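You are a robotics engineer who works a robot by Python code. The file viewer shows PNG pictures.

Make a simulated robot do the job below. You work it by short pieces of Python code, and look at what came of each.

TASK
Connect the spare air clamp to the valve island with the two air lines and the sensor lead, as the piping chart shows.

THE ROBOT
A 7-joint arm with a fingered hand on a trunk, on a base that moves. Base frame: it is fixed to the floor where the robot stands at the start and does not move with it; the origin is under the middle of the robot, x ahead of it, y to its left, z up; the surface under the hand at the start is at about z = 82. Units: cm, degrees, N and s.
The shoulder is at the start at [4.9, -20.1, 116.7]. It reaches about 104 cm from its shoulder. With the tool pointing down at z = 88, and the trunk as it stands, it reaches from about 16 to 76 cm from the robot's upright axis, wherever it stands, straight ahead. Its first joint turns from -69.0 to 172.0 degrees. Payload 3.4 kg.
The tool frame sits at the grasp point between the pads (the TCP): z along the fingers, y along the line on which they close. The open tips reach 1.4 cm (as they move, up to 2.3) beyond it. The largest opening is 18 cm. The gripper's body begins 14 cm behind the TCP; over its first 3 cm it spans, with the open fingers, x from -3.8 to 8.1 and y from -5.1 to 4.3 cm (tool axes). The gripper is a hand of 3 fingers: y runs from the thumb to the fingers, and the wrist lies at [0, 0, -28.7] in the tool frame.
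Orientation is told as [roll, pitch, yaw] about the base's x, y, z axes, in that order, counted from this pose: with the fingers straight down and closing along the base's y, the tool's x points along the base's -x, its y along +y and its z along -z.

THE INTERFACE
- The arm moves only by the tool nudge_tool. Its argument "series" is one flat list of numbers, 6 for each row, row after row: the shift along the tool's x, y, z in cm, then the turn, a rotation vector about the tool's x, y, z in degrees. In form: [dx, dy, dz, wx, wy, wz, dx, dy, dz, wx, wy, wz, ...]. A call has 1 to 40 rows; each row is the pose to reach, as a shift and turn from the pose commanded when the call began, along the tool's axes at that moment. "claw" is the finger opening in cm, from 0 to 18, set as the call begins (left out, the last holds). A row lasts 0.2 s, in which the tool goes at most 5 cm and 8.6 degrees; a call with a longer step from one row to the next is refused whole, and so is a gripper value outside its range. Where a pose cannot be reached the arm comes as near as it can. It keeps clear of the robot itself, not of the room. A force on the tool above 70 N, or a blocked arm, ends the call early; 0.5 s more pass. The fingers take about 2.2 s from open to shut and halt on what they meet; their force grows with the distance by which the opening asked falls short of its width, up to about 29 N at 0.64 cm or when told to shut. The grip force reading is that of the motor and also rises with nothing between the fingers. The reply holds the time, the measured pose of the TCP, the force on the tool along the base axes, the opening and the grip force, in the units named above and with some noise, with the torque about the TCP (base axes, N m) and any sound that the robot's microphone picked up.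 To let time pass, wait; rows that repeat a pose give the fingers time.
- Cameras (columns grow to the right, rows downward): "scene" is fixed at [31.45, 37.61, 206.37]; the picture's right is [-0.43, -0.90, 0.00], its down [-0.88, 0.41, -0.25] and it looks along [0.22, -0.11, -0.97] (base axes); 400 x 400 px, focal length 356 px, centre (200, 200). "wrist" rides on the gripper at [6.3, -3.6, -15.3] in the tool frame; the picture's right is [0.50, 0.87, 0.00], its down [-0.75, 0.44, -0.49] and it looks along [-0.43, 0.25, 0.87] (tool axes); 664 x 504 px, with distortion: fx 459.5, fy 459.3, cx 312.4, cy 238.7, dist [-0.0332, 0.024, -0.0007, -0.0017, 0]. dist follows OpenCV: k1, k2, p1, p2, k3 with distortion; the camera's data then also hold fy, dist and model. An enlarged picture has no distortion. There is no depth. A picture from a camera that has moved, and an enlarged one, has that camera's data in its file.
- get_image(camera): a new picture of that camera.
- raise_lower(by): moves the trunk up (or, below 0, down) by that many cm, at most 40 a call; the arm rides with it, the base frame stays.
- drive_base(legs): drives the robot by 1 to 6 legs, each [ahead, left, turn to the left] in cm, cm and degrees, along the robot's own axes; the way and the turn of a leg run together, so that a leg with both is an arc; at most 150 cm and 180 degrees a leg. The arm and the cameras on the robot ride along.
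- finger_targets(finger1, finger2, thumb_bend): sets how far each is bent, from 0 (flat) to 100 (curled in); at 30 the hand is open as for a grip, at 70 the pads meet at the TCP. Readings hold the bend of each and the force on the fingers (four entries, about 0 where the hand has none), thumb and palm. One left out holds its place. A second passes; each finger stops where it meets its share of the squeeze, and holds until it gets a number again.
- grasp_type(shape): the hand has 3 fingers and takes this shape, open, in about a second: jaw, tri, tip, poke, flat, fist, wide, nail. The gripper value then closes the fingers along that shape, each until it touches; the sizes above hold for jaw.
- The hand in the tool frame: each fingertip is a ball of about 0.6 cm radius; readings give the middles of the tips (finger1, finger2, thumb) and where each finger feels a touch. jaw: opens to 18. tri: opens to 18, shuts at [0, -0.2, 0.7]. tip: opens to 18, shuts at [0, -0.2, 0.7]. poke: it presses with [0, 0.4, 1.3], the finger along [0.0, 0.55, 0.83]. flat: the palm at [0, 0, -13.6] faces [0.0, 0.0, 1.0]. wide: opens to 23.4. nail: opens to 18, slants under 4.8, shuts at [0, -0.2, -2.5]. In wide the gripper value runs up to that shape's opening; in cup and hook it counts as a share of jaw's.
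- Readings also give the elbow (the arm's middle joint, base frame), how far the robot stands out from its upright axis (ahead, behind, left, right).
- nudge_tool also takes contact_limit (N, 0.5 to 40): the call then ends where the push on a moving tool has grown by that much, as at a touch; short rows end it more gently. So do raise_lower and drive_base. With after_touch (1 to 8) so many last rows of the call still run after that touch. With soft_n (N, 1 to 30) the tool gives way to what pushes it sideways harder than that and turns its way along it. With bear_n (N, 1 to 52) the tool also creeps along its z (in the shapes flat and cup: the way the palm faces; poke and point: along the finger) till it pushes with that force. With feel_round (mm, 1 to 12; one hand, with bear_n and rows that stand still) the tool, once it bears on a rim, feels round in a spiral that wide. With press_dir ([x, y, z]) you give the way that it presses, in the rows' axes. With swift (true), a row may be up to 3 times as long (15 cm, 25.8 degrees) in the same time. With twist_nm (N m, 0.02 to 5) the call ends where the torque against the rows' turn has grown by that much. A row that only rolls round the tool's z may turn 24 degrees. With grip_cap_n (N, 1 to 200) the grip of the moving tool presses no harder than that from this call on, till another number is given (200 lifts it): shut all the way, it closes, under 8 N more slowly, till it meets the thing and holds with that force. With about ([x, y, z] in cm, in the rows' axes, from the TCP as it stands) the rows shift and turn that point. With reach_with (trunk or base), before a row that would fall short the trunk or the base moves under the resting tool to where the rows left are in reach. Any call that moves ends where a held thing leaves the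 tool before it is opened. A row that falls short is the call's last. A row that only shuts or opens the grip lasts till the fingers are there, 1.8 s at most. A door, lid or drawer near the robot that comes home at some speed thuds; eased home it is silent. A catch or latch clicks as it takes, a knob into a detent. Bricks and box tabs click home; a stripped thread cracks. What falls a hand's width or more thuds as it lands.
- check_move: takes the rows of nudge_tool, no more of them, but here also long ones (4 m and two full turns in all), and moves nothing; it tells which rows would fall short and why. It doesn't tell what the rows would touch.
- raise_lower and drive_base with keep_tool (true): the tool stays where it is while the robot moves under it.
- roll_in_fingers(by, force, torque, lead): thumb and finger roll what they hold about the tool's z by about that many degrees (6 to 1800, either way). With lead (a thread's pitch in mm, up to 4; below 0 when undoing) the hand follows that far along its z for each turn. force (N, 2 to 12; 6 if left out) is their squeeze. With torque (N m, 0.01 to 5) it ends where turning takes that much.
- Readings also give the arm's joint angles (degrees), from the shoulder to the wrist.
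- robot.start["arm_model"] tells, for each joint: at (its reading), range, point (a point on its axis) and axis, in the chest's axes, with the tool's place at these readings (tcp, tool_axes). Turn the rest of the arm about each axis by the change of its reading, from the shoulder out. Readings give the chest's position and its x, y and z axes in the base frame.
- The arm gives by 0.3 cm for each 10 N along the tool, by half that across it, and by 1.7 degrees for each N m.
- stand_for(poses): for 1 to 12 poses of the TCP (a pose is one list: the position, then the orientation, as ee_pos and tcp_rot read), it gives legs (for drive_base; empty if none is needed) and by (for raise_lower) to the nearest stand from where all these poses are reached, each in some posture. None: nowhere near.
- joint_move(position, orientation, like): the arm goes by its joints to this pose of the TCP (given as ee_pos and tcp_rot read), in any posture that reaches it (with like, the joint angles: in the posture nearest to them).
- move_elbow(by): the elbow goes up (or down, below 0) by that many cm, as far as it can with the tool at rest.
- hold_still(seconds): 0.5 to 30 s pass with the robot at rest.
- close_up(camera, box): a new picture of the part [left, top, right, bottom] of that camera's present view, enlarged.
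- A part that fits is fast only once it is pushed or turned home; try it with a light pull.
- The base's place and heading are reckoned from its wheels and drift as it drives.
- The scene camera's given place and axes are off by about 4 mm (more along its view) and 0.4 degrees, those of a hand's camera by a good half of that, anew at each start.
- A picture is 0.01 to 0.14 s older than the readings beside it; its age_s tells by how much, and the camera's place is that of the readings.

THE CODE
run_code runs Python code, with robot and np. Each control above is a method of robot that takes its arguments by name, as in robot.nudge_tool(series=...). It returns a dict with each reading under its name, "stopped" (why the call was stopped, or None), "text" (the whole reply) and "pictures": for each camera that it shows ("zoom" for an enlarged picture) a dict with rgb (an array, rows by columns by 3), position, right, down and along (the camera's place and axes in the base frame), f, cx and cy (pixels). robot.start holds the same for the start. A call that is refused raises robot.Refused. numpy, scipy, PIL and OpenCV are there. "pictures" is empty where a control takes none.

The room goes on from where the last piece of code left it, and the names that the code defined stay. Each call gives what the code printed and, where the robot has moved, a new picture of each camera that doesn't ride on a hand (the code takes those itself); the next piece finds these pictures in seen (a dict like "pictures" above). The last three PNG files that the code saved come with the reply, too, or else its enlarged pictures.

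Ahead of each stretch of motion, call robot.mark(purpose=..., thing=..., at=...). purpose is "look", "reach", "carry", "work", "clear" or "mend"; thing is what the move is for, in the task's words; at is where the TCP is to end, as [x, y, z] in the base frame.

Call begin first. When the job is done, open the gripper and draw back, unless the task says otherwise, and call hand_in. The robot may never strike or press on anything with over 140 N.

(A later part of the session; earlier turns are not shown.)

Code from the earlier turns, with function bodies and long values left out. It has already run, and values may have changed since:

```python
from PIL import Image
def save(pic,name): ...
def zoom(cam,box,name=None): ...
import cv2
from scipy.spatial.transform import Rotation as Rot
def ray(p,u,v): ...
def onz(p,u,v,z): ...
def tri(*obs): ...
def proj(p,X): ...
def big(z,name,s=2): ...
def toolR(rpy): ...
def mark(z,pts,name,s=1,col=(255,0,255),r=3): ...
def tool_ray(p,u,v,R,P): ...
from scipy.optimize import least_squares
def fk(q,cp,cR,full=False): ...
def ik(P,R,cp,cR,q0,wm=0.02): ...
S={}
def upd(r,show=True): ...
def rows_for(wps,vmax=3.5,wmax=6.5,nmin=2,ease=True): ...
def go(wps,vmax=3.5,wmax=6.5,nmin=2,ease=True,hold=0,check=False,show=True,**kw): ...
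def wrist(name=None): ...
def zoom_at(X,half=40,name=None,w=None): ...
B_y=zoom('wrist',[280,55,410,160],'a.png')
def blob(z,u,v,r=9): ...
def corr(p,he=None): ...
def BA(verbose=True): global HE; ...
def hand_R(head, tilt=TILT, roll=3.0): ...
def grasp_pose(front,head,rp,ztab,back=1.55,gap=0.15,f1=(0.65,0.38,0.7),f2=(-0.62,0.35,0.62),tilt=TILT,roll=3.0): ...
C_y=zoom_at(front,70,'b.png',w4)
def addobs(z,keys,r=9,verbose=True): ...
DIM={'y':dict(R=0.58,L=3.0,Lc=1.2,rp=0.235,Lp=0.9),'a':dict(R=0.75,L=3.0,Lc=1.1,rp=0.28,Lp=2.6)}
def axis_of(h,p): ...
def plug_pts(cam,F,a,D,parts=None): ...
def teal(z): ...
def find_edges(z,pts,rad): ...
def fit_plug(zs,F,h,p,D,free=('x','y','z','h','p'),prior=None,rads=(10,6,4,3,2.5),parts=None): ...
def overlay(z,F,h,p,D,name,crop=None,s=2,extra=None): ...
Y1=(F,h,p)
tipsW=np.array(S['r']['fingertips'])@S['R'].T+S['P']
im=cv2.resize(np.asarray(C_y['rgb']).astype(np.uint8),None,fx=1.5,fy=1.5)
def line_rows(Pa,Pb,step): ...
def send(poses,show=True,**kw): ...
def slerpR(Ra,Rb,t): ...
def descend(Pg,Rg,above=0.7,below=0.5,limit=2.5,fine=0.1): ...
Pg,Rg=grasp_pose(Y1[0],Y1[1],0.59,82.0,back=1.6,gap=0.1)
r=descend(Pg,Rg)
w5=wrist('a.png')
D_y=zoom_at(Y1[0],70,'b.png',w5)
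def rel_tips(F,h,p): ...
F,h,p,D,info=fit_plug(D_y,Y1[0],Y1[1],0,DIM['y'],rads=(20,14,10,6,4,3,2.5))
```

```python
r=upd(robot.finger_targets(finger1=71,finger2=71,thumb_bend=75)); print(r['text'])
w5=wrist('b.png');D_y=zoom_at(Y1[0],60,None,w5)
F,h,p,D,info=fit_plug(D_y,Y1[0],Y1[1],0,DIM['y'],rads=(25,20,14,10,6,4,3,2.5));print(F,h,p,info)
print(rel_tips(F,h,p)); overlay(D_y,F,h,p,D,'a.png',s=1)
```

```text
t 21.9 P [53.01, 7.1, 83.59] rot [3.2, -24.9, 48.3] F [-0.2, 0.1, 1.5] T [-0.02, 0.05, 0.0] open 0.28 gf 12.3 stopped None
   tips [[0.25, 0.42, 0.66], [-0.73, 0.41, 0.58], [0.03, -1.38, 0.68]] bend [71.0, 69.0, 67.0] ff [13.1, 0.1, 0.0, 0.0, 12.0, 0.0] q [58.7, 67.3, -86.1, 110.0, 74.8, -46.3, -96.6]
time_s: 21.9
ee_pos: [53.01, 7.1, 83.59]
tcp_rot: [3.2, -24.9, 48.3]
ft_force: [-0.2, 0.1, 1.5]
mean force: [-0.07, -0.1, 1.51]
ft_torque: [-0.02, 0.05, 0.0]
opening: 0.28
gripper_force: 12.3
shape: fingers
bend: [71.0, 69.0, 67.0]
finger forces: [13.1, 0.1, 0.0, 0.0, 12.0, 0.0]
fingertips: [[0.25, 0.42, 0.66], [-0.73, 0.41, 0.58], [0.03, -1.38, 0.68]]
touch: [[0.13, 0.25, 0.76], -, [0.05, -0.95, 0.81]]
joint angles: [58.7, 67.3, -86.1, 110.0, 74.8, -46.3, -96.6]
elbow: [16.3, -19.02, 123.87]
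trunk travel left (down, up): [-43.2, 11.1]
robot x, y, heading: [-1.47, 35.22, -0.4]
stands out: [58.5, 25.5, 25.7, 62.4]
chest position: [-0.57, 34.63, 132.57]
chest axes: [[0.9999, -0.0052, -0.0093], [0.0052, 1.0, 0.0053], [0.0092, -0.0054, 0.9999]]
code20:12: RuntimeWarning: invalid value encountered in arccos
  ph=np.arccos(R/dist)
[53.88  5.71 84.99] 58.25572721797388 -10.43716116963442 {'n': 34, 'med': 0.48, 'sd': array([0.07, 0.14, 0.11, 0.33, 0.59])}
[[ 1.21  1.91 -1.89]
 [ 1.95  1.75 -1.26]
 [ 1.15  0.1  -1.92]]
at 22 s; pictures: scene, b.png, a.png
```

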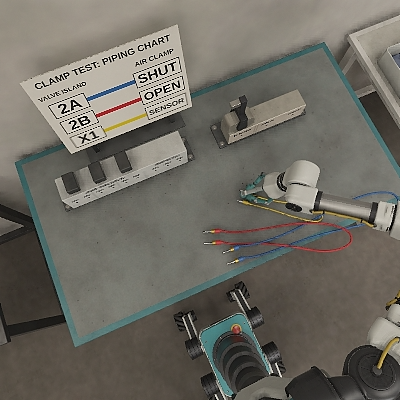

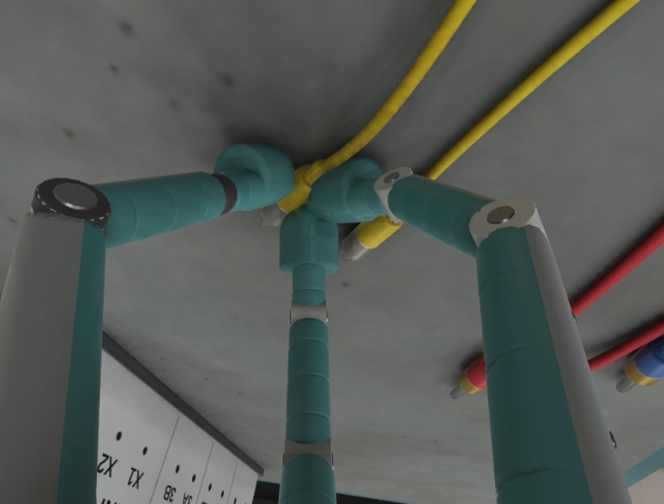

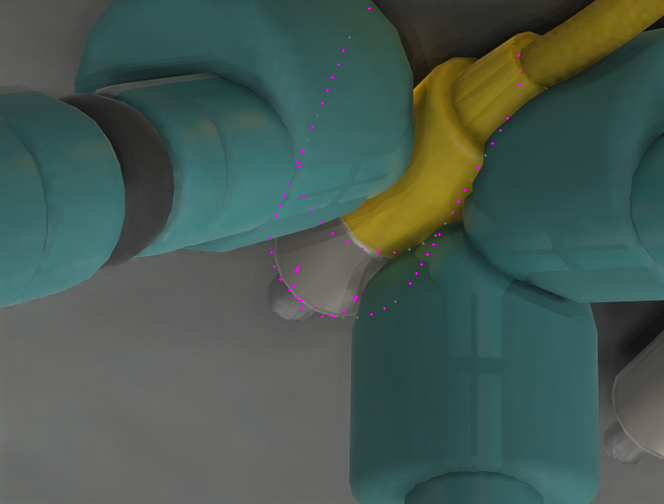

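```python
def init_from(z,tip,rear,D,F0,h0,p0,Lr=0.9,wz=1.0):
    # tip: centre of the pin's round end; rear: centre of the strain relief's end
    def f(x):
        a=axis_of(x[3],x[4]);F=x[:3]
        return np.r_[proj(z,F+(D['Lp']-D['rp'])*a)[0]-tip,proj(z,F-(D['L']+Lr)*a)[0]-rear,(F-F0)*3*wz,(x[3]-h0)*0.05,(x[4]-p0)*0.3]
    x=least_squares(f,np.r_[F0,h0,p0]).x;return x[:3],x[3],x[4]
print(proj(C_y,Y1[0]-(3.01+0.9)*axis_of(Y1[1],0)))
F,h,p=init_from(D_y,(292,296),(533,60),DIM['y'],Y1[0],Y1[1],0);print(F,h,p)
F,h,p,D,info=fit_plug(D_y,F,h,p,DIM['y'],rads=(6,4,3,2.5),prior=lambda F,h,p,D:[(F[2]-82.6)/0.1]);print(F,h,p,info)
print(rel_tips(F,h,p)); overlay(D_y,F,h,p,D,'a.png',crop=(230,0,600,350))
```

```text
[[477.11  18.25]]
[55.44  8.47 82.71] 44.577766386749865 -2.1351962717658206
[55.45  8.55 82.61] 43.321562526047686 0.03973684074698079 {'n': 41, 'med': 0.18, 'sd': array([0.03, 0.06, 0.05, 0.17, 0.36])}
[[-2.77  1.08  0.3 ]
 [-1.91  1.14  0.78]
 [-2.36 -0.69  0.28]]
at 22 s; pictures: a.png
```

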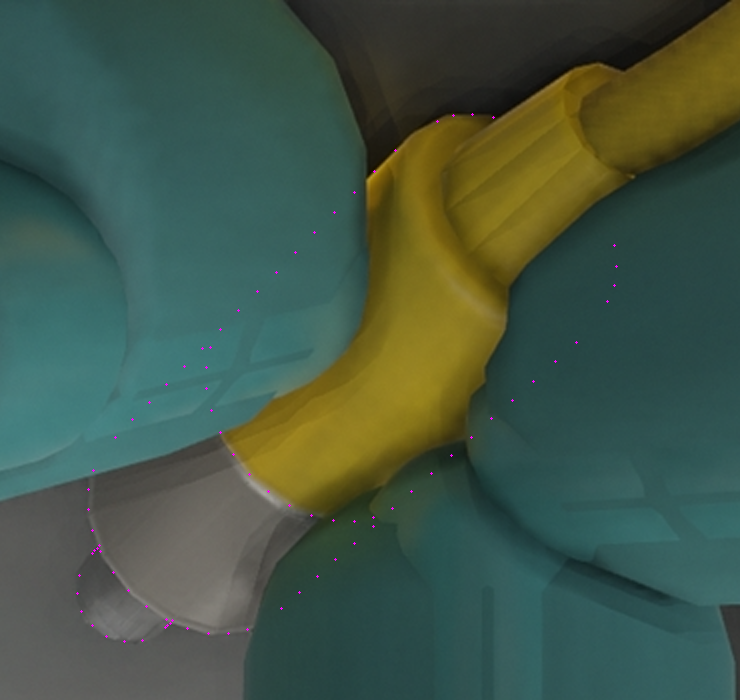

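```python
r=upd(robot.finger_targets(finger2=74)); print(r.get('touch'))
w5=wrist();D_y=zoom_at(Y1[0],60,None,w5)
F,h,p,D,info=fit_plug(D_y,F,h,p,DIM['y'],rads=(10,6,4,3,2.5),prior=lambda F,h,p,D:[(F[2]-82.6)/0.1]);print(F,h,p,info)
print(rel_tips(F,h,p)); overlay(D_y,F,h,p,D,'a.png',crop=(230,0,600,350))
```

```text
t 23.4 P [53.24, 7.04, 83.86] rot [3.0, -25.0, 48.4] F [0.8, -0.9, 5.1] T [-0.06, 0.02, 0.03] open 0.4 gf 3.9 stopped None
   tips [[-1.25, 0.91, 0.13], [1.07, -0.28, -0.32], [0.01, -0.38, 0.54]] bend [74.0, 76.0, 69.0] ff [0.0, 0.0, 0.0, 0.1, 7.7, 0.0] q [58.9, 67.3, -86.0, 110.0, 74.9, -46.3, -96.7]
[None, None, [0.28, -0.28, 0.18]]
Traceback (most recent call last):
  File "code26", line 4, in <module>
    F,h,p,D,info=fit_plug(D_y,F,h,p,DIM['y'],rads=(10,6,4,3,2.5),prior=lambda F,h,p,D:[(F[2]-82.6)/0.1]);print(F,h,p,info)
                 ~~~~~~~~^^^^^^^^^^^^^^^^^^^^^^^^^^^^^^^^^^^^^^^^^^^^^^^^^^^^^^^^^^^^^^^^^^^^^^^^^^^^^^^
  File "code20", line 55, in fit_plug
    F_,h_,p_,D_=un(x);E=[find_edges(z,plug_pts(z,F_,axis_of(h_,p_),D_,parts),rad) for z in zs]
                         ~~~~~~~~~~^^^^^^^^^^^^^^^^^^^^^^^^^^^^^^^^^^^^^^^^^^^^^^
  File "code20", line 40, in find_edges
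    if q[:,0].min()<2 or q[:,1].min()<2 or q[:,0].max()>Wd-3 or q[:,1].max()>H-3 or tm[int(uv[i,1]),int(uv[i,0])]: continue
                                                                                       ~~~^^^^^^^^^
ValueError: cannot convert float NaN to integer
at 24 s; pictures: scene, 058_zoom.png
```

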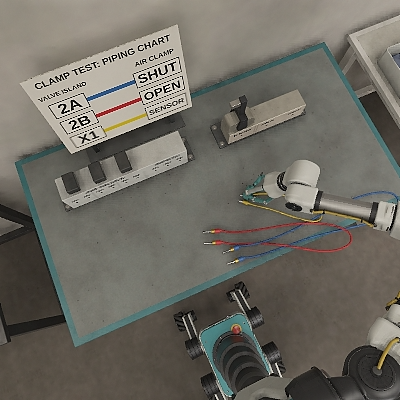

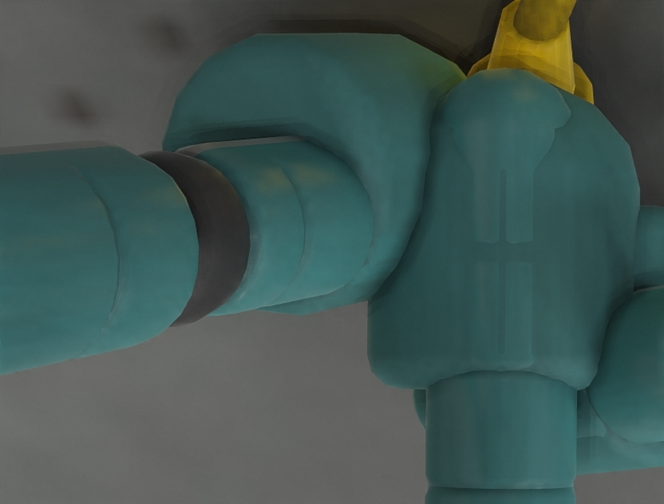

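```python
save(w5,'a.png'); print(S['r']['text'])
z=zoom('scene',[225,165,291,231]); big(z,'b.png')
```

```text
time_s: 23.4
ee_pos: [53.24, 7.04, 83.86]
tcp_rot: [3.0, -25.0, 48.4]
ft_force: [0.8, -0.9, 5.1]
mean force: [-0.02, 0.15, 4.98]
ft_torque: [-0.06, 0.02, 0.03]
opening: 0.4
gripper_force: 3.9
shape: fingers
bend: [74.0, 76.0, 69.0]
finger forces: [0.0, 0.0, 0.0, 0.1, 7.7, 0.0]
fingertips: [[-1.25, 0.91, 0.13], [1.07, -0.28, -0.32], [0.01, -0.38, 0.54]]
touch: [-, -, [0.28, -0.28, 0.18]]
joint angles: [58.9, 67.3, -86.0, 110.0, 74.9, -46.3, -96.7]
elbow: [16.25, -19.07, 123.38]
trunk travel left (down, up): [-43.2, 11.1]
robot x, y, heading: [-1.48, 35.22, -0.4]
stands out: [58.4, 25.5, 25.7, 62.4]
chest position: [-0.67, 34.6, 132.61]
chest axes: [[0.9999, -0.0052, -0.009], [0.0052, 1.0, 0.005], [0.009, -0.005, 0.9999]]
at 24 s; pictures: a.png, b.png
```

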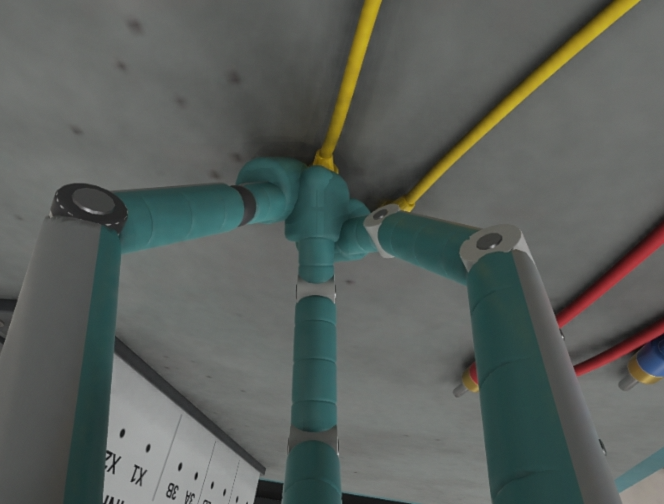

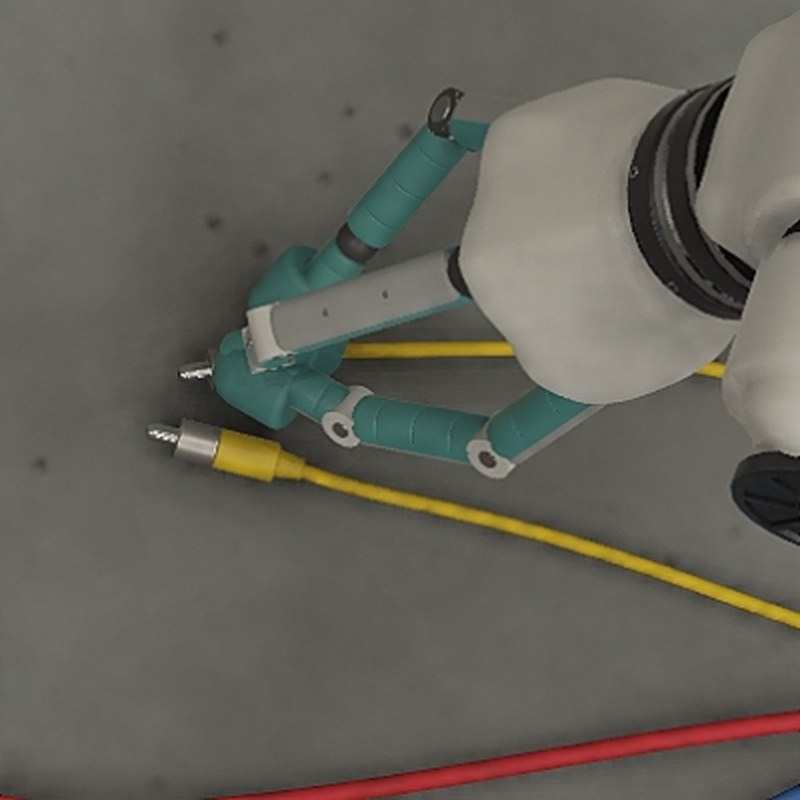

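```python
def zs_pt(z,u,v,s=2): return ((u+.5)/s-.5,(v+.5)/s-.5)
t1=onz(z,*zs_pt(z,180,374),82.6);c1=onz(z,*zs_pt(z,345,350),82.6);t2=onz(z,*zs_pt(z,148,432),82.6)
F2,h2,p2,_,info=fit_plug(B_y,onz(B_y,381,412,82.6),50,0,DIM['y'],free=('x','y','h'),rads=(10,6,4,3));print(F2,h2,info)
off=F2+0.9*axis_of(h2,0)-t2;print('scene offset',off)
hd=np.degrees(np.arctan2(*(t1-c1)[[1,0]]));Fy=t1+off-0.9*axis_of(hd,0);print(Fy,hd)
# pair = thumb + finger2, pin along tool azimuth 210 deg
def pair_R(head,tilt=10.0,pitch=0.0):
    return Rot.from_euler('z',head,degrees=True).as_matrix()@Rot.from_euler('y',-tilt-pitch,degrees=True).as_matrix()@toolR([0,0,30])
print(pair_R(0,0).T@[1,0,0])
def pair_pose(F,head,R_plug,back=2.0,tilt=10.0,zc=None):
    R=pair_R(head,tilt);r=(R_plug+0.6)/0.866
    M=np.array([-0.866,-0.5,0])*0.5*r+[0,0,0.7]
    C=F-back*axis_of(head,0)
    if zc is not None: C[2]=zc
    return C-R@M,R
Pg,Rg=pair_pose(Fy,hd,0.59,zc=82.68);print(Pg)
wps=[(S['P']+[0,0,2.5],S['R']),(Pg+[0,0,6],Rg)]
go(wps,vmax=1.5,check=True)
robot.mark(purpose='mend',thing='sensor lead plug',at=[float(x) for x in Pg])
go(wps,vmax=1.5,claw=2.8)
r=upd(robot.finger_targets(finger1=0))
print(np.array(r['fingertips'])@S['R'].T+S['P'])
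w6=wrist('a.png');E_y=zoom_at(Fy,70,'b.png',w6)
```

```text
[52.61 11.05 82.6 ] 49.5341096034891 {'n': 81, 'med': 0.26, 'sd': array([0.  , 0.01, 0.16])}
scene offset [-1.03 -0.39  0.  ]
[54.12  9.22 82.6 ] 73.26401797425798
[-0.87 -0.5   0.  ]
[53.31  6.54 83.25]
15 every row is in reach
fingertips at the last pose, as now bent (base frame): [[52.1, 7.6, 89.0], [53.9, 5.5, 89.2], [53.7, 6.7, 88.5]]
t 27.1 P [53.06, 6.47, 88.91] rot [-4.6, -8.9, 103.8] F [-0.2, -0.1, -1.1] T [0.01, -0.01, -0.03] open 2.74 gf 0.1 stopped None
   tips [[1.93, 1.09, 0.77], [-1.86, 1.08, 0.71], [0.03, -2.11, 0.8]] bend [63.0, 63.0, 64.0] ff [0.0, 0.1, 0.1, 0.0, 0.1, 0.0] q [70.7, 60.9, -87.2, 108.2, 80.8, -70.6, -146.6]
t 28.4 P [53.03, 6.47, 88.93] rot [-4.7, -8.7, 103.9] F [0.2, 0.4, 0.8] T [-0.01, -0.02, -0.01] open 11.33 gf 0.1 stopped None
   tips [[10.19, 5.8, -0.32], [-1.86, 1.08, 0.71], [0.03, -2.11, 0.8]] bend [16.0, 63.0, 64.0] ff [0.0, 0.1, 0.1, 0.1, 0.0, 0.1] q [70.7, 60.9, -87.2, 108.3, 80.7, -70.7, -146.6]
[[49.81 -4.68 87.23]
 [51.57  8.13 88.42]
 [55.12  7.05 88.31]]
at 28 s; pictures: scene, a.png, b.png
```

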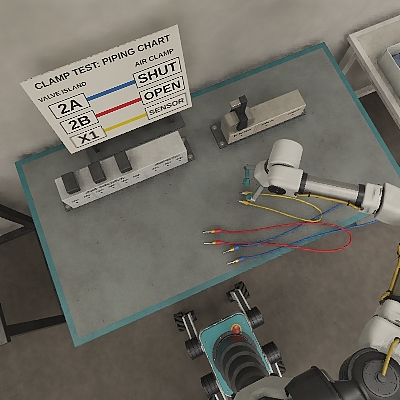

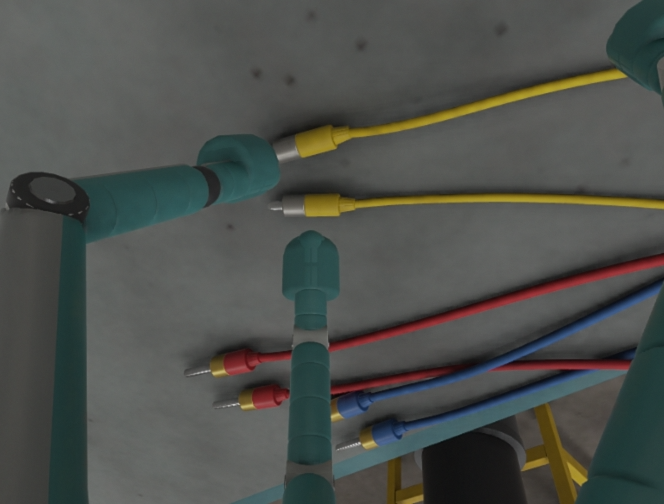

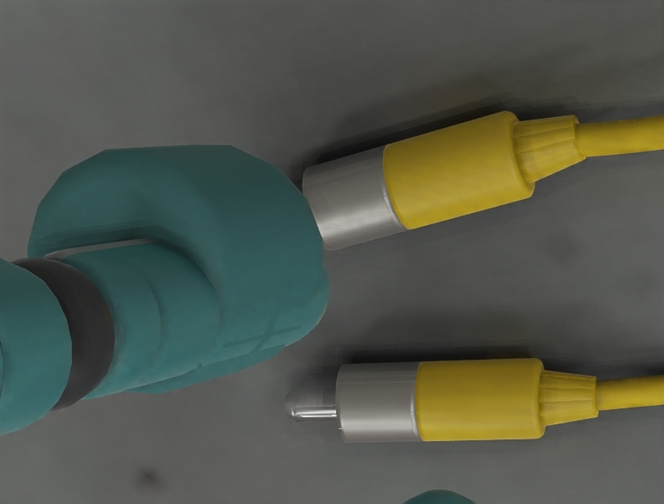

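```python
robot.mark(purpose='mend',thing='sensor lead plug',at=[float(x) for x in Pg])
r=upd(robot.finger_targets(finger1=100))
w6=wrist('a.png')
```

```text
t 29.9 P [53.04, 6.48, 88.93] rot [-4.7, -8.7, 103.9] F [-1.1, 0.2, 0.2] T [0.0, -0.03, -0.02] open 1.87 gf 0.0 stopped None
   tips [[1.61, 0.91, 1.09], [-1.86, 1.08, 0.71], [0.03, -2.11, 0.8]] bend [64.0, 63.0, 64.0] ff [0.0, 0.0, 0.0, 0.1, 0.0, 0.0] q [70.7, 60.9, -87.2, 108.3, 80.7, -70.7, -146.6]
at 30 s; pictures: scene, a.png
```

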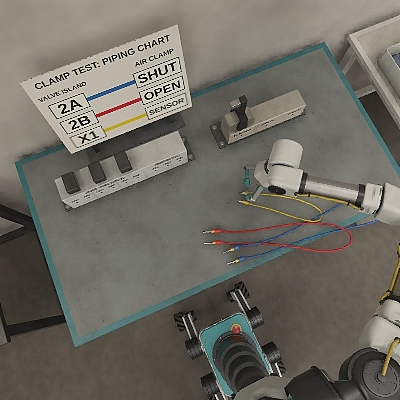

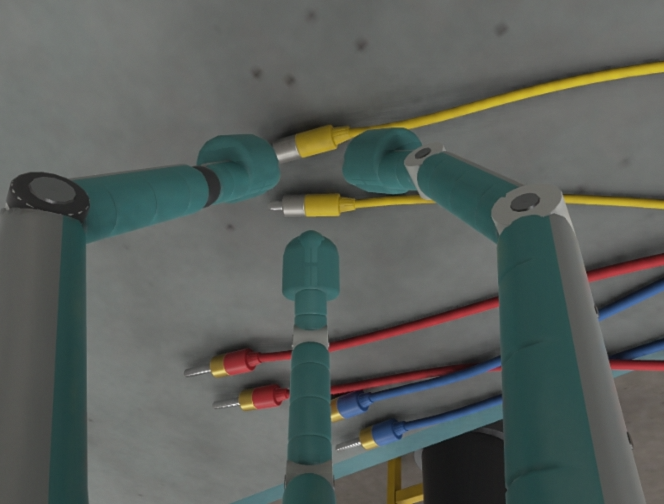

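```python
r=upd(robot.finger_targets(finger1=100))
w6=wrist('a.png')
print(np.array(r['fingertips'])@S['R'].T+S['P'])
z=zoom('scene',[225,150,291,216]); big(z,'b.png')
```

```text
t 31.3 P [53.04, 6.47, 88.93] rot [-4.7, -8.7, 103.9] F [-0.5, -0.2, -0.1] T [0.02, 0.01, 0.01] open 3.69 gf 0.0 stopped None
   tips [[-3.47, -1.99, -3.04], [-1.86, 1.08, 0.71], [0.03, -2.11, 0.8]] bend [88.0, 63.0, 64.0] ff [0.0, 0.0, 0.1, 0.0, 0.1, 0.0] q [70.7, 60.9, -87.2, 108.3, 80.7, -70.7, -146.6]
[[54.02  9.75 92.61]
 [51.58  8.13 88.42]
 [55.13  7.05 88.31]]
at 31 s; pictures: scene, a.png, b.png
```

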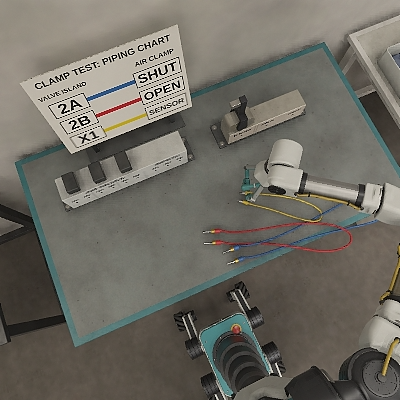

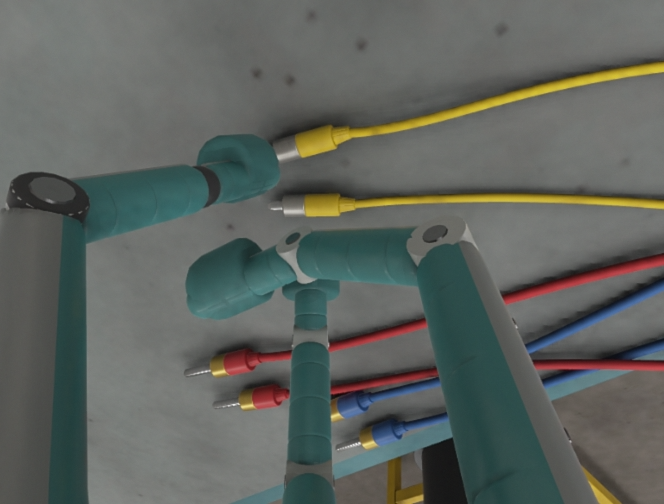

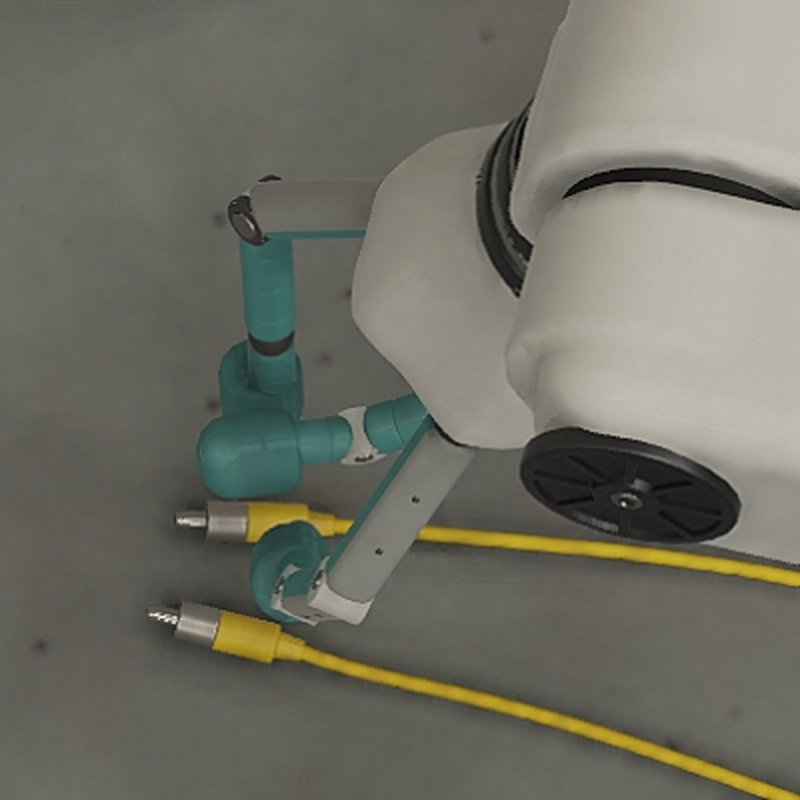

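```python
def fit_table(z,front_uv,rear_uv,kind,zax,name=None,crop=None,rads=(10,6,4,3,2.5),zsig=0.15):
    A=onz(z,*front_uv,zax);B=onz(z,*rear_uv,zax);hd=np.degrees(np.arctan2(*(A-B)[[1,0]]))
    F,h,p,D,info=fit_plug(z,A,hd,0,DIM[kind],rads=rads,prior=lambda F,h,p,D:[(F[2]-zax)/zsig,p/1.5])
    print('plug',F,round(h,1),round(p,1),info)
    if name: overlay(z,F,h,p,D,name,crop=crop,s=1 if crop is None else 2)
    return F,h,p
Y1=fit_table(E_y,(316,207),(524,152),'y',82.6,'a.png')
Y2=fit_table(E_y,(340,403),(543,399),'y',82.6)
def pair_pose(F,head,back,zc,tilt=30.0,side=0.0,tips=None):
    """pose that puts the middle of the thumb and finger2 tips (as they now stand) at the pinch point"""
    R=pair_R(head,tilt);T=np.array(S['r']['fingertips'] if tips is None else tips);M=(T[1]+T[2])/2
    a=axis_of(head,0);C=F-back*a+side*np.array([-a[1],a[0],0]);C[2]=zc
    return C-R@M,R
Pg,Rg=pair_pose(Y1[0],Y1[1],1.8,82.87,side=-0.1)
T=np.array(S['r']['fingertips'])@Rg.T+Pg;print(T)
a2=axis_of(Y2[1],0);d=T[1]-Y2[0];print('finger2 to y2 axis',np.linalg.norm(d-(d@a2)*a2))
go([(Pg+[0,0,2.0],Rg),(Pg,Rg)],vmax=1.5,check=True)
```

```text
plug [54.69  8.79 82.66] 63.3 -1.8 {'n': 60, 'med': 0.23, 'sd': array([0.01, 0.02, 0.05, 0.34, 0.89])}
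plug [52.37 10.93 82.54] 51.4 -3.4 {'n': 80, 'med': 0.26, 'sd': array([0.02, 0.03, 0.05, 0.45, 0.66])}
[[54.27  7.73 87.63]
 [52.31  7.97 82.92]
 [55.63  6.31 82.82]]
finger2 to y2 axis 1.8437235623878871
7 every row is in reach
fingertips at the last pose, as now bent (base frame): [[54.4, 7.7, 87.8], [52.5, 8.0, 83.0], [55.8, 6.4, 82.9]]
at 31 s; pictures: scene, a.png
```

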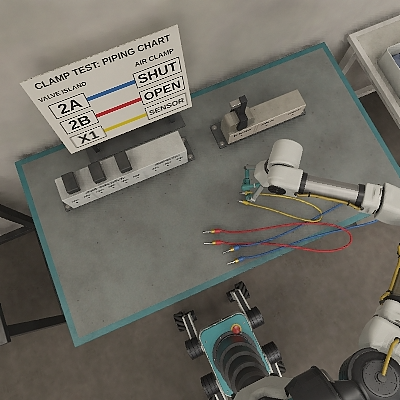

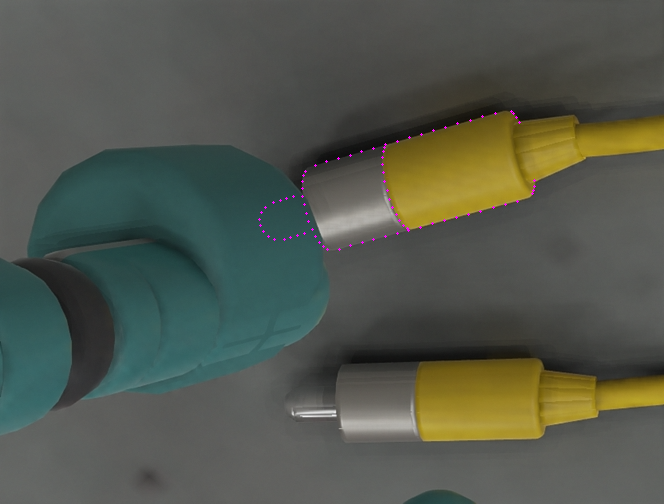

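```python
Pg,Rg=pair_pose(Y1[0],Y1[1],1.8,82.87)
robot.mark(purpose='reach',thing='sensor lead plug',at=[float(x) for x in Pg])
go([(Pg+[0,0,1.8],Rg),(Pg,Rg)],vmax=1.2,contact_limit=4)
w=wrist('a.png');z=zoom_at(Y1[0]-1.2*axis_of(Y1[1],0),60,None,w)
F,h,p,D,info=fit_plug(z,*Y1[:2],0,DIM['y'],rads=(14,10,6,4,3,2.5),prior=lambda F,h,p,D:[(F[2]-82.6)/0.15,p/1.5]);print(F,h,p,info)
print(rel_tips(F,h,p)); overlay(z,F,h,p,D,'b.png',s=1)
```

```text
t 34.2 P [53.45, 5.95, 82.99] rot [-16.1, -25.7, 96.8] F [0.5, 0.0, 1.1] T [0.03, 0.02, 0.01] open 7.09 gf 0.1 stopped None
   tips [[-3.84, -2.19, -7.0], [-1.86, 1.08, 0.71], [0.03, -2.11, 0.8]] bend [100.0, 63.0, 64.0] ff [0.0, 0.0, 0.0, 0.0, 0.0, 0.1] q [57.7, 67.7, -84.3, 104.5, 88.0, -43.2, -153.6]
[54.66  8.88 82.56] 62.43021595869008 0.17029619985663733 {'n': 79, 'med': 0.12, 'sd': array([0.  , 0.03, 0.02, 0.16, 0.26])}
[[-2.8  -0.26  8.72]
 [-1.89  1.6   0.36]
 [-1.84 -2.11  0.26]]
at 34 s; pictures: scene, a.png, b.png
```

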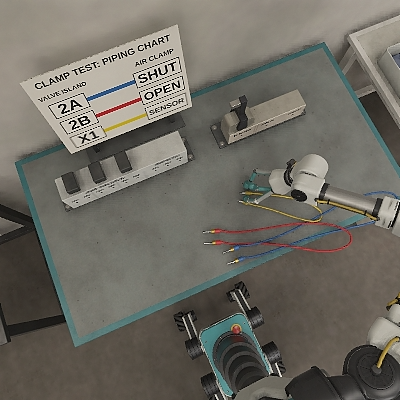

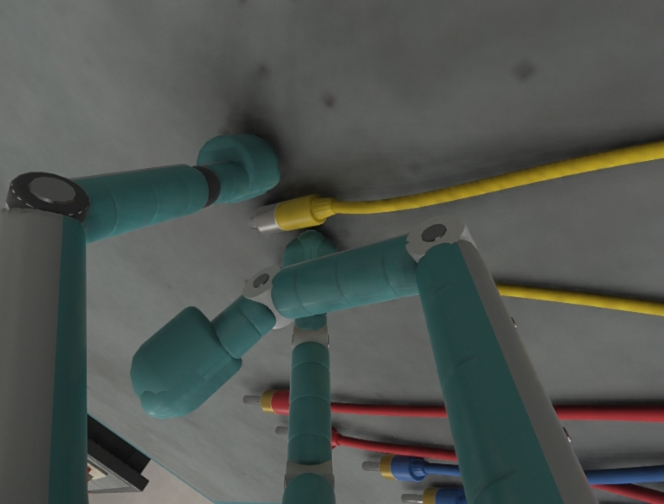

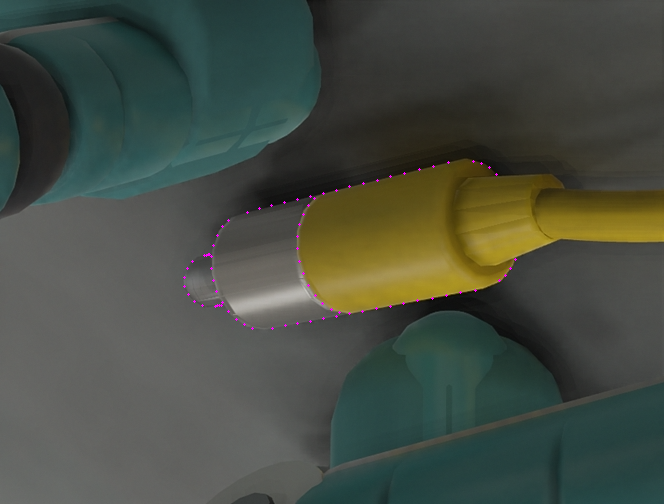

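```python
r=upd(robot.finger_targets(finger2=70,thumb_bend=70)); print(r.get('touch'))
w=wrist('a.png');z=zoom_at(F-1.2*axis_of(h,0),60,None,w)
F,h,p,D,info=fit_plug(z,F+0.2*axis_of(h-90,0),h,0,DIM['y'],rads=(14,10,6,4,3,2.5),prior=lambda F,h,p,D:[(F[2]-82.6)/0.15,p/3]);print(F,h,p,info)
print(rel_tips(F,h,p)); overlay(z,F,h,p,D,'b.png',s=1)
```

```text
t 35.6 P [53.5, 6.02, 83.35] rot [-16.4, -25.9, 97.0] F [-1.5, -0.7, 6.3] T [0.11, 0.04, 0.01] open 7.09 gf 14.1 stopped None
   tips [[-3.84, -2.19, -7.0], [-1.14, 0.58, 1.0], [-0.02, -0.82, 0.6]] bend [100.0, 67.0, 68.0] ff [0.0, 17.5, 0.0, 0.0, 11.3, 0.1] q [57.8, 68.0, -84.1, 104.6, 88.5, -43.0, -153.9]
[None, [-0.85, 0.59, 1.3], [-0.23, -0.53, 0.81]]
[55.22  8.26 82.61] 46.44318074623253 2.598582433833326 {'n': 27, 'med': 0.22, 'sd': array([0.04, 0.06, 0.05, 1.47, 2.02])}
[[-2.14 -0.18  9.12]
 [-2.04  1.05  0.32]
 [-1.94 -0.77  0.52]]
at 36 s; pictures: scene, a.png, b.png
```

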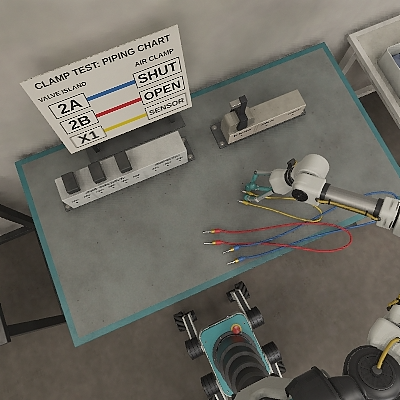

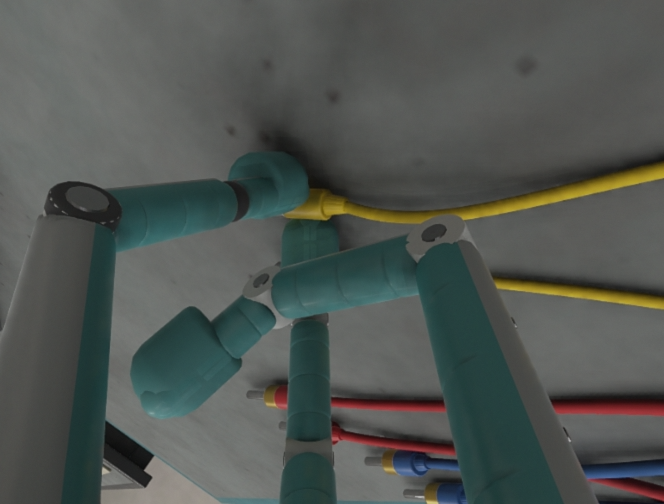

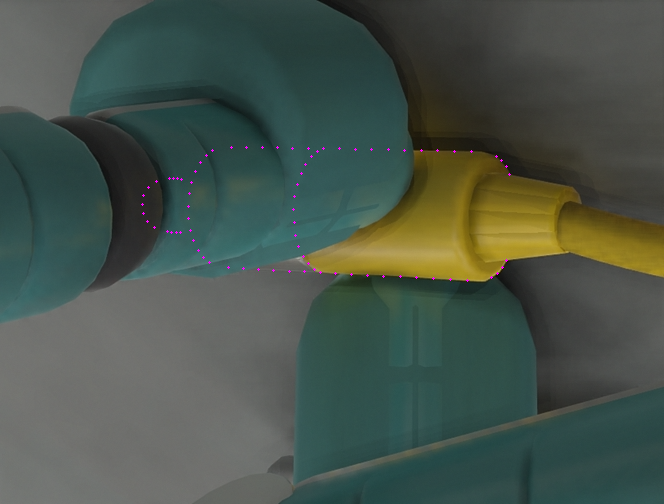

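```python
z=zoom('scene',[225,160,291,226]); big(z,'a.png')
print(S['r']['text'])
```

```text
time_s: 35.6
ee_pos: [53.5, 6.02, 83.35]
tcp_rot: [-16.4, -25.9, 97.0]
ft_force: [-1.5, -0.7, 6.3]
mean force: [0.44, -0.35, 5.14]
ft_torque: [0.11, 0.04, 0.01]
opening: 7.09
gripper_force: 14.1
shape: fingers
bend: [100.0, 67.0, 68.0]
finger forces: [0.0, 17.5, 0.0, 0.0, 11.3, 0.1]
fingertips: [[-3.84, -2.19, -7.0], [-1.14, 0.58, 1.0], [-0.02, -0.82, 0.6]]
touch: [-, [-0.85, 0.59, 1.3], [-0.23, -0.53, 0.81]]
joint angles: [57.8, 68.0, -84.1, 104.6, 88.5, -43.0, -153.9]
elbow: [15.89, -19.38, 123.58]
trunk travel left (down, up): [-43.2, 11.1]
robot x, y, heading: [-1.47, 35.22, -0.4]
stands out: [59.7, 25.5, 25.7, 62.6]
chest position: [-0.57, 34.48, 132.54]
chest axes: [[0.9999, -0.0052, -0.0088], [0.0053, 1.0, 0.0053], [0.0088, -0.0053, 0.9999]]
at 36 s; pictures: a.png
```

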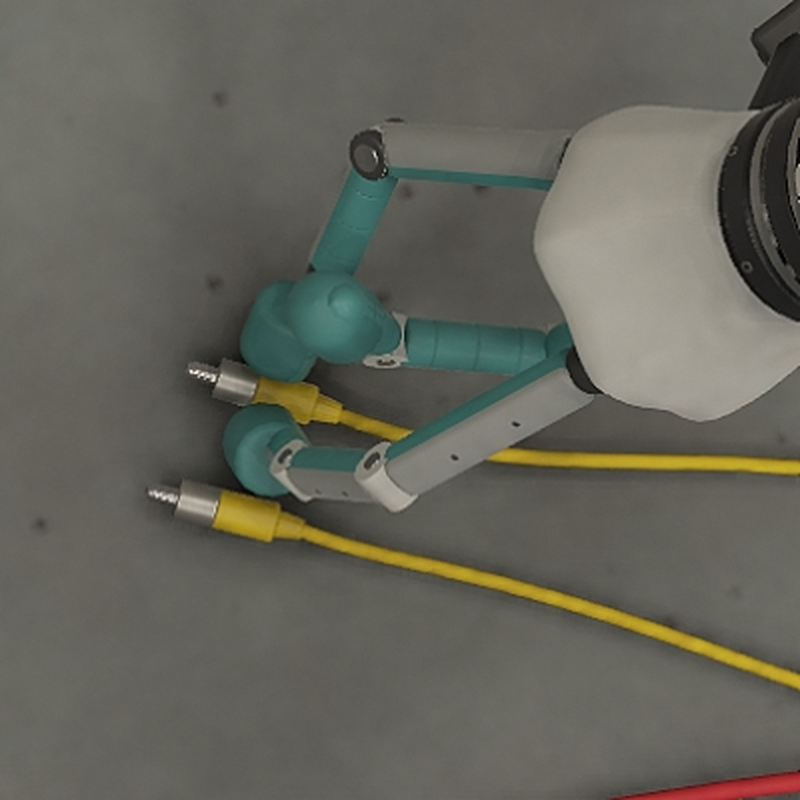

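```python
def r2_R(head,tilt=18.0,az=17.0,roll=0.0,pitch=0.0):
    return Rot.from_euler('z',head,degrees=True).as_matrix()@Rot.from_euler('y',-pitch,degrees=True).as_matrix()@Rot.from_euler('x',roll,degrees=True).as_matrix()@Rot.from_euler('y',-tilt,degrees=True).as_matrix()@toolR([0,0,az])
def r2_pose(F,head,Rp,back,zc,gap=0.1,f2=None,**kw):
    R=r2_R(head,**kw);f2=np.array(S['r']['fingertips'][1] if f2 is None else f2)
    a=axis_of(head,0);C=F-back*a+(Rp+0.6+gap)*np.array([-a[1],a[0],0]);C[2]=zc
    return C-R@f2,R
robot.mark(purpose='mend',thing='sensor lead plug',at=[54,7,83.4])
r=upd(robot.finger_targets(thumb_bend=61))
w=wrist('a.png');z=zoom_at(F-1.2*axis_of(h,0),60,None,w)
F,h,p,D,info=fit_plug(z,F,h+3,0,DIM['y'],rads=(20,14,10,6,4,3,2.5),prior=lambda F,h,p,D:[(F[2]-82.6)/0.15,p/2]);print(F,h,p,info)
print(rel_tips(F,h,p)); overlay(z,F,h,p,D,'b.png',s=1)
```

```text
t 37.0 P [53.45, 6.04, 83.22] rot [-16.4, -25.8, 97.0] F [1.2, 0.0, 3.6] T [0.02, 0.0, 0.02] open 7.03 gf 1.7 stopped None
   tips [[-3.84, -2.19, -7.0], [-2.23, 1.17, 1.09], [-0.05, -2.35, 0.69]] bend [100.0, 61.0, 62.0] ff [0.0, 1.7, 0.0, 0.1, 1.3, 0.0] q [57.7, 67.9, -84.1, 104.6, 88.1, -42.9, -153.7]
Traceback (most recent call last):
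  File "code35", line 11, in <module>
    F,h,p,D,info=fit_plug(z,F,h+3,0,DIM['y'],rads=(20,14,10,6,4,3,2.5),prior=lambda F,h,p,D:[(F[2]-82.6)/0.15,p/2]);print(F,h,p,info)
                 ~~~~~~~~^^^^^^^^^^^^^^^^^^^^^^^^^^^^^^^^^^^^^^^^^^^^^^^^^^^^^^^^^^^^^^^^^^^^^^^^^^^^^^^^^^^^^^^^^^
  File "code20", line 65, in fit_plug
    s=least_squares(f,x,loss='cauchy',f_scale=max(0.8,rad/4));x=s.x
ValueError: could not broadcast input array from shape (17,) into shape (21,)
at 37 s; pictures: scene, a.png
```

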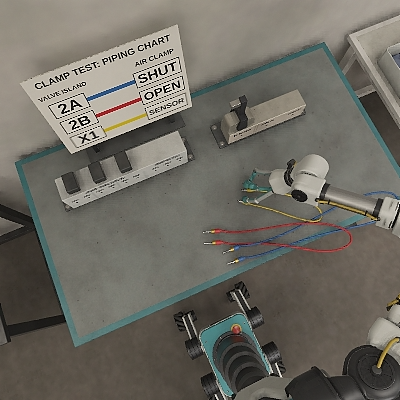

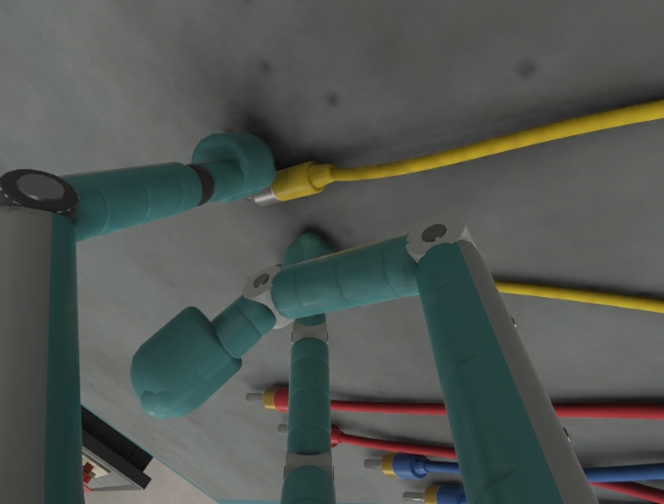

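```python
_fit_plug=fit_plug
_pp=plug_pts
def plug_pts(cam,F,a,D,parts=None):
    out=_pp(cam,F,a,D,None)
    # keep the set of keys steady across the side-on case
    if 'front' in out: out['rearB']=out.pop('rear')
    if parts: out={k:v for k,v in out.items() if k in parts}
    return out
def fit_plug(zs,F,h,p,D,free=('x','y','z','h','p'),prior=None,rads=(10,6,4,3,2.5),parts=None):
    if isinstance(zs,dict): zs=[zs]
    base=dict(x=F[0],y=F[1],z=F[2],h=h,p=p,**D)
    def un(x):
        b=dict(base);b.update(zip(free,x));return np.array([b['x'],b['y'],b['z']]),b['h'],b['p'],{k:b[k] for k in D}
    x=np.array([base[k] for k in free],float);Fi,hi,pi=np.array(F,float),h,p
    for rad in rads:
        F_,h_,p_,D_=un(x);E=[find_edges(z,plug_pts(z,F_,axis_of(h_,p_),D_,parts),rad) for z in zs]
        def f(x):
            F_,h_,p_,D_=un(x);res=[]
            for z,Ez in zip(zs,E):
                pts=plug_pts(z,F_,axis_of(h_,p_),D_,parts)
                for k,L in Ez.items():
                    if not L: continue
                    if k not in pts: res+=[0]*len(L); continue
                    uv=proj(z,pts[k]);res+=[w*(uv[i]-e)@n for i,e,n,w in L]
            if prior: res+=list(prior(F_,h_,p_,D_))
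            res+=list((F_-Fi)/1.5)+[(h_-hi)/30,(p_-pi)/30]
            return np.nan_to_num(np.array(res))
        s=least_squares(f,x,loss='cauchy',f_scale=max(0.8,rad/4),x_scale=[{'h':10,'p':10}.get(k,0.3) for k in free],max_nfev=40);x=s.x
    try: sd=np.sqrt(np.diag(np.linalg.inv(s.jac.T@s.jac)))
    except: sd=None
    return (*un(x),dict(n=len(s.fun),med=round(float(np.median(abs(s.fun))),2),sd=sd))
A=onz(w,258,194,82.6);B=onz(w,317,176,82.6);hd=np.degrees(np.arctan2(*(A-B)[[1,0]]));A=B+3.0*axis_of(hd,0)
z=zoom_at(A-1.5*axis_of(hd,0),60,None,w)
F,h,p,D,info=fit_plug(z,A,hd,0,DIM['y'],rads=(14,10,6,4,3,2.5),prior=lambda F,h,p,D:[(F[2]-82.6)/0.15,p/2]);print(F,h,p,info)
print(rel_tips(F,h,p)); overlay(z,F,h,p,D,'b.png',s=1)
```

```text
[55.45  8.   82.43] 62.3531771663407 0.2842762171028787 {'n': 62, 'med': 0.22, 'sd': array([0.01, 0.03, 0.02, 0.23, 0.39])}
[[-2.33  0.91  9.07]
 [-0.98  3.01  0.52]
 [-1.23 -1.13  0.82]]
at 37 s; pictures: b.png
```

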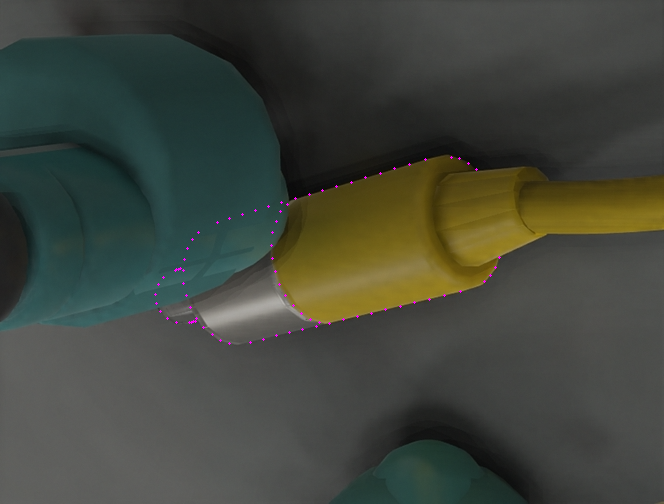

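```python
r=S['r'];print(r['touch'],r.get('mean force'))
T=np.array(r['fingertips'])
for i in (1,2):
    if r['touch'][i] is not None:
        t=np.array(r['touch'][i]);print(i,'tip',S['R']@T[i]+S['P'],'touch',S['R']@t+S['P'],'d',S['R']@(t-T[i]))
z=zoom('scene',[225,160,291,226]); big(z,'a.png')
```

```text
[None, [-2.12, 1.63, 1.89], [-0.13, -1.9, 0.85]] [-0.22, 0.08, 4.04]
1 tip [52.32  8.53 82.95] touch [52.07  8.79 82.1 ] d [-0.25  0.26 -0.86]
2 tip [55.88  6.38 83.24] touch [55.47  6.53 83.03] d [-0.41  0.15 -0.22]
at 37 s; pictures: a.png
```

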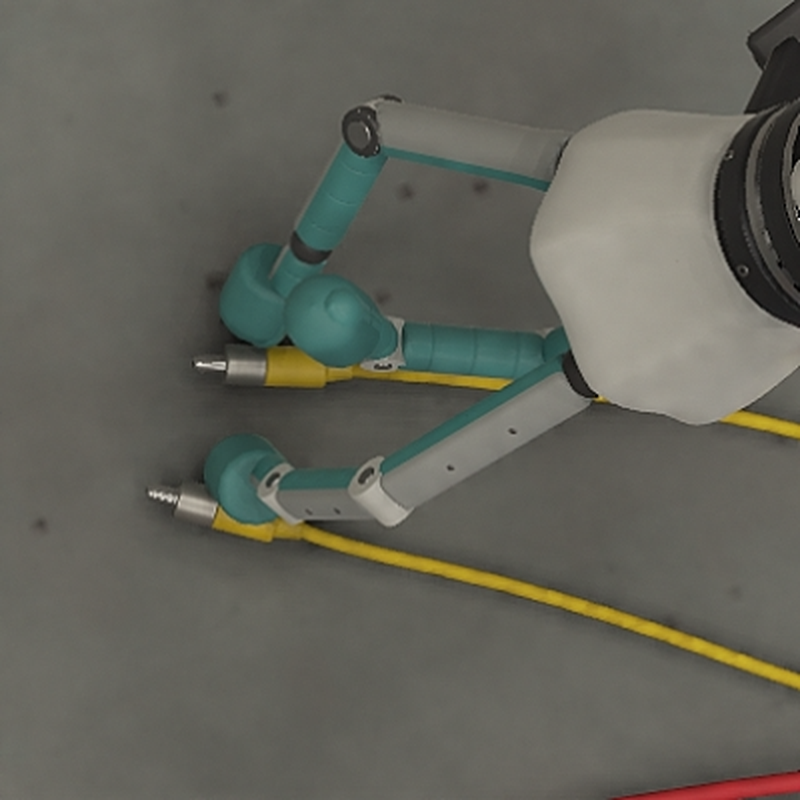

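```python
Fy=F+[-0.05,-0.1,0.12];hy=h
Pg,Rg=r2_pose(Fy,hy,0.59,2.0,82.85,gap=0.15,f2=(-0.62,0.36,0.58))
robot.mark(purpose='mend',thing='sensor lead plug',at=[float(x) for x in Pg])
go([(S['P']+[0.1,-0.05,1.0],S['R']),(Pg+[0,0,1.7],Rg)],vmax=0.8,wmax=4)
r=upd(robot.finger_targets(finger1=100,finger2=70,thumb_bend=61))
w=wrist('a.png');z=zoom_at(Fy-1.5*axis_of(hy,0),60,None,w)
F,h,p,D,info=fit_plug(z,Fy,hy,0,DIM['y'],rads=(20,14,10,6,4,3,2.5),prior=lambda F,h,p,D:[(F[2]-82.6)/0.15,p/2]);print(F,h,p,info)
print(rel_tips(F,h,p)); overlay(z,F,h,p,D,'b.png',s=1)
```

```text
t 39.5 P [53.53, 5.98, 84.88] rot [-5.6, -17.2, 79.9] F [0.0, -0.1, -0.2] T [0.01, 0.0, 0.01] open 7.11 gf 0.0 stopped None
   tips [[-3.84, -2.19, -7.0], [-1.56, 1.25, 1.18], [0.05, -2.61, 0.65]] bend [100.0, 63.0, 61.0] ff [0.1, 0.0, 0.0, 0.0, 0.0, 0.0] q [64.1, 64.5, -87.1, 107.5, 78.3, -56.6, -126.6]
t 40.4 P [53.55, 5.98, 84.89] rot [-5.6, -17.2, 79.9] F [0.7, -0.5, 0.6] T [-0.02, 0.01, -0.01] open 7.11 gf 0.1 stopped None
   tips [[-3.84, -2.19, -7.0], [-0.49, 0.41, 0.8], [0.05, -2.61, 0.65]] bend [100.0, 70.0, 61.0] ff [0.0, 0.0, 0.0, 0.1, 0.0, 0.0] q [64.1, 64.4, -87.1, 107.5, 78.3, -56.6, -126.6]
[55.31  7.8  82.49] 62.69214408158442 -0.6690296167493305 {'n': 82, 'med': 0.03, 'sd': array([0.  , 0.02, 0.03, 0.14, 0.32])}
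[[-0.63 -0.24 10.38]
 [-1.86  1.26  1.72]
 [-1.6  -1.79  1.99]]
at 40 s; pictures: scene, a.png, b.png
```

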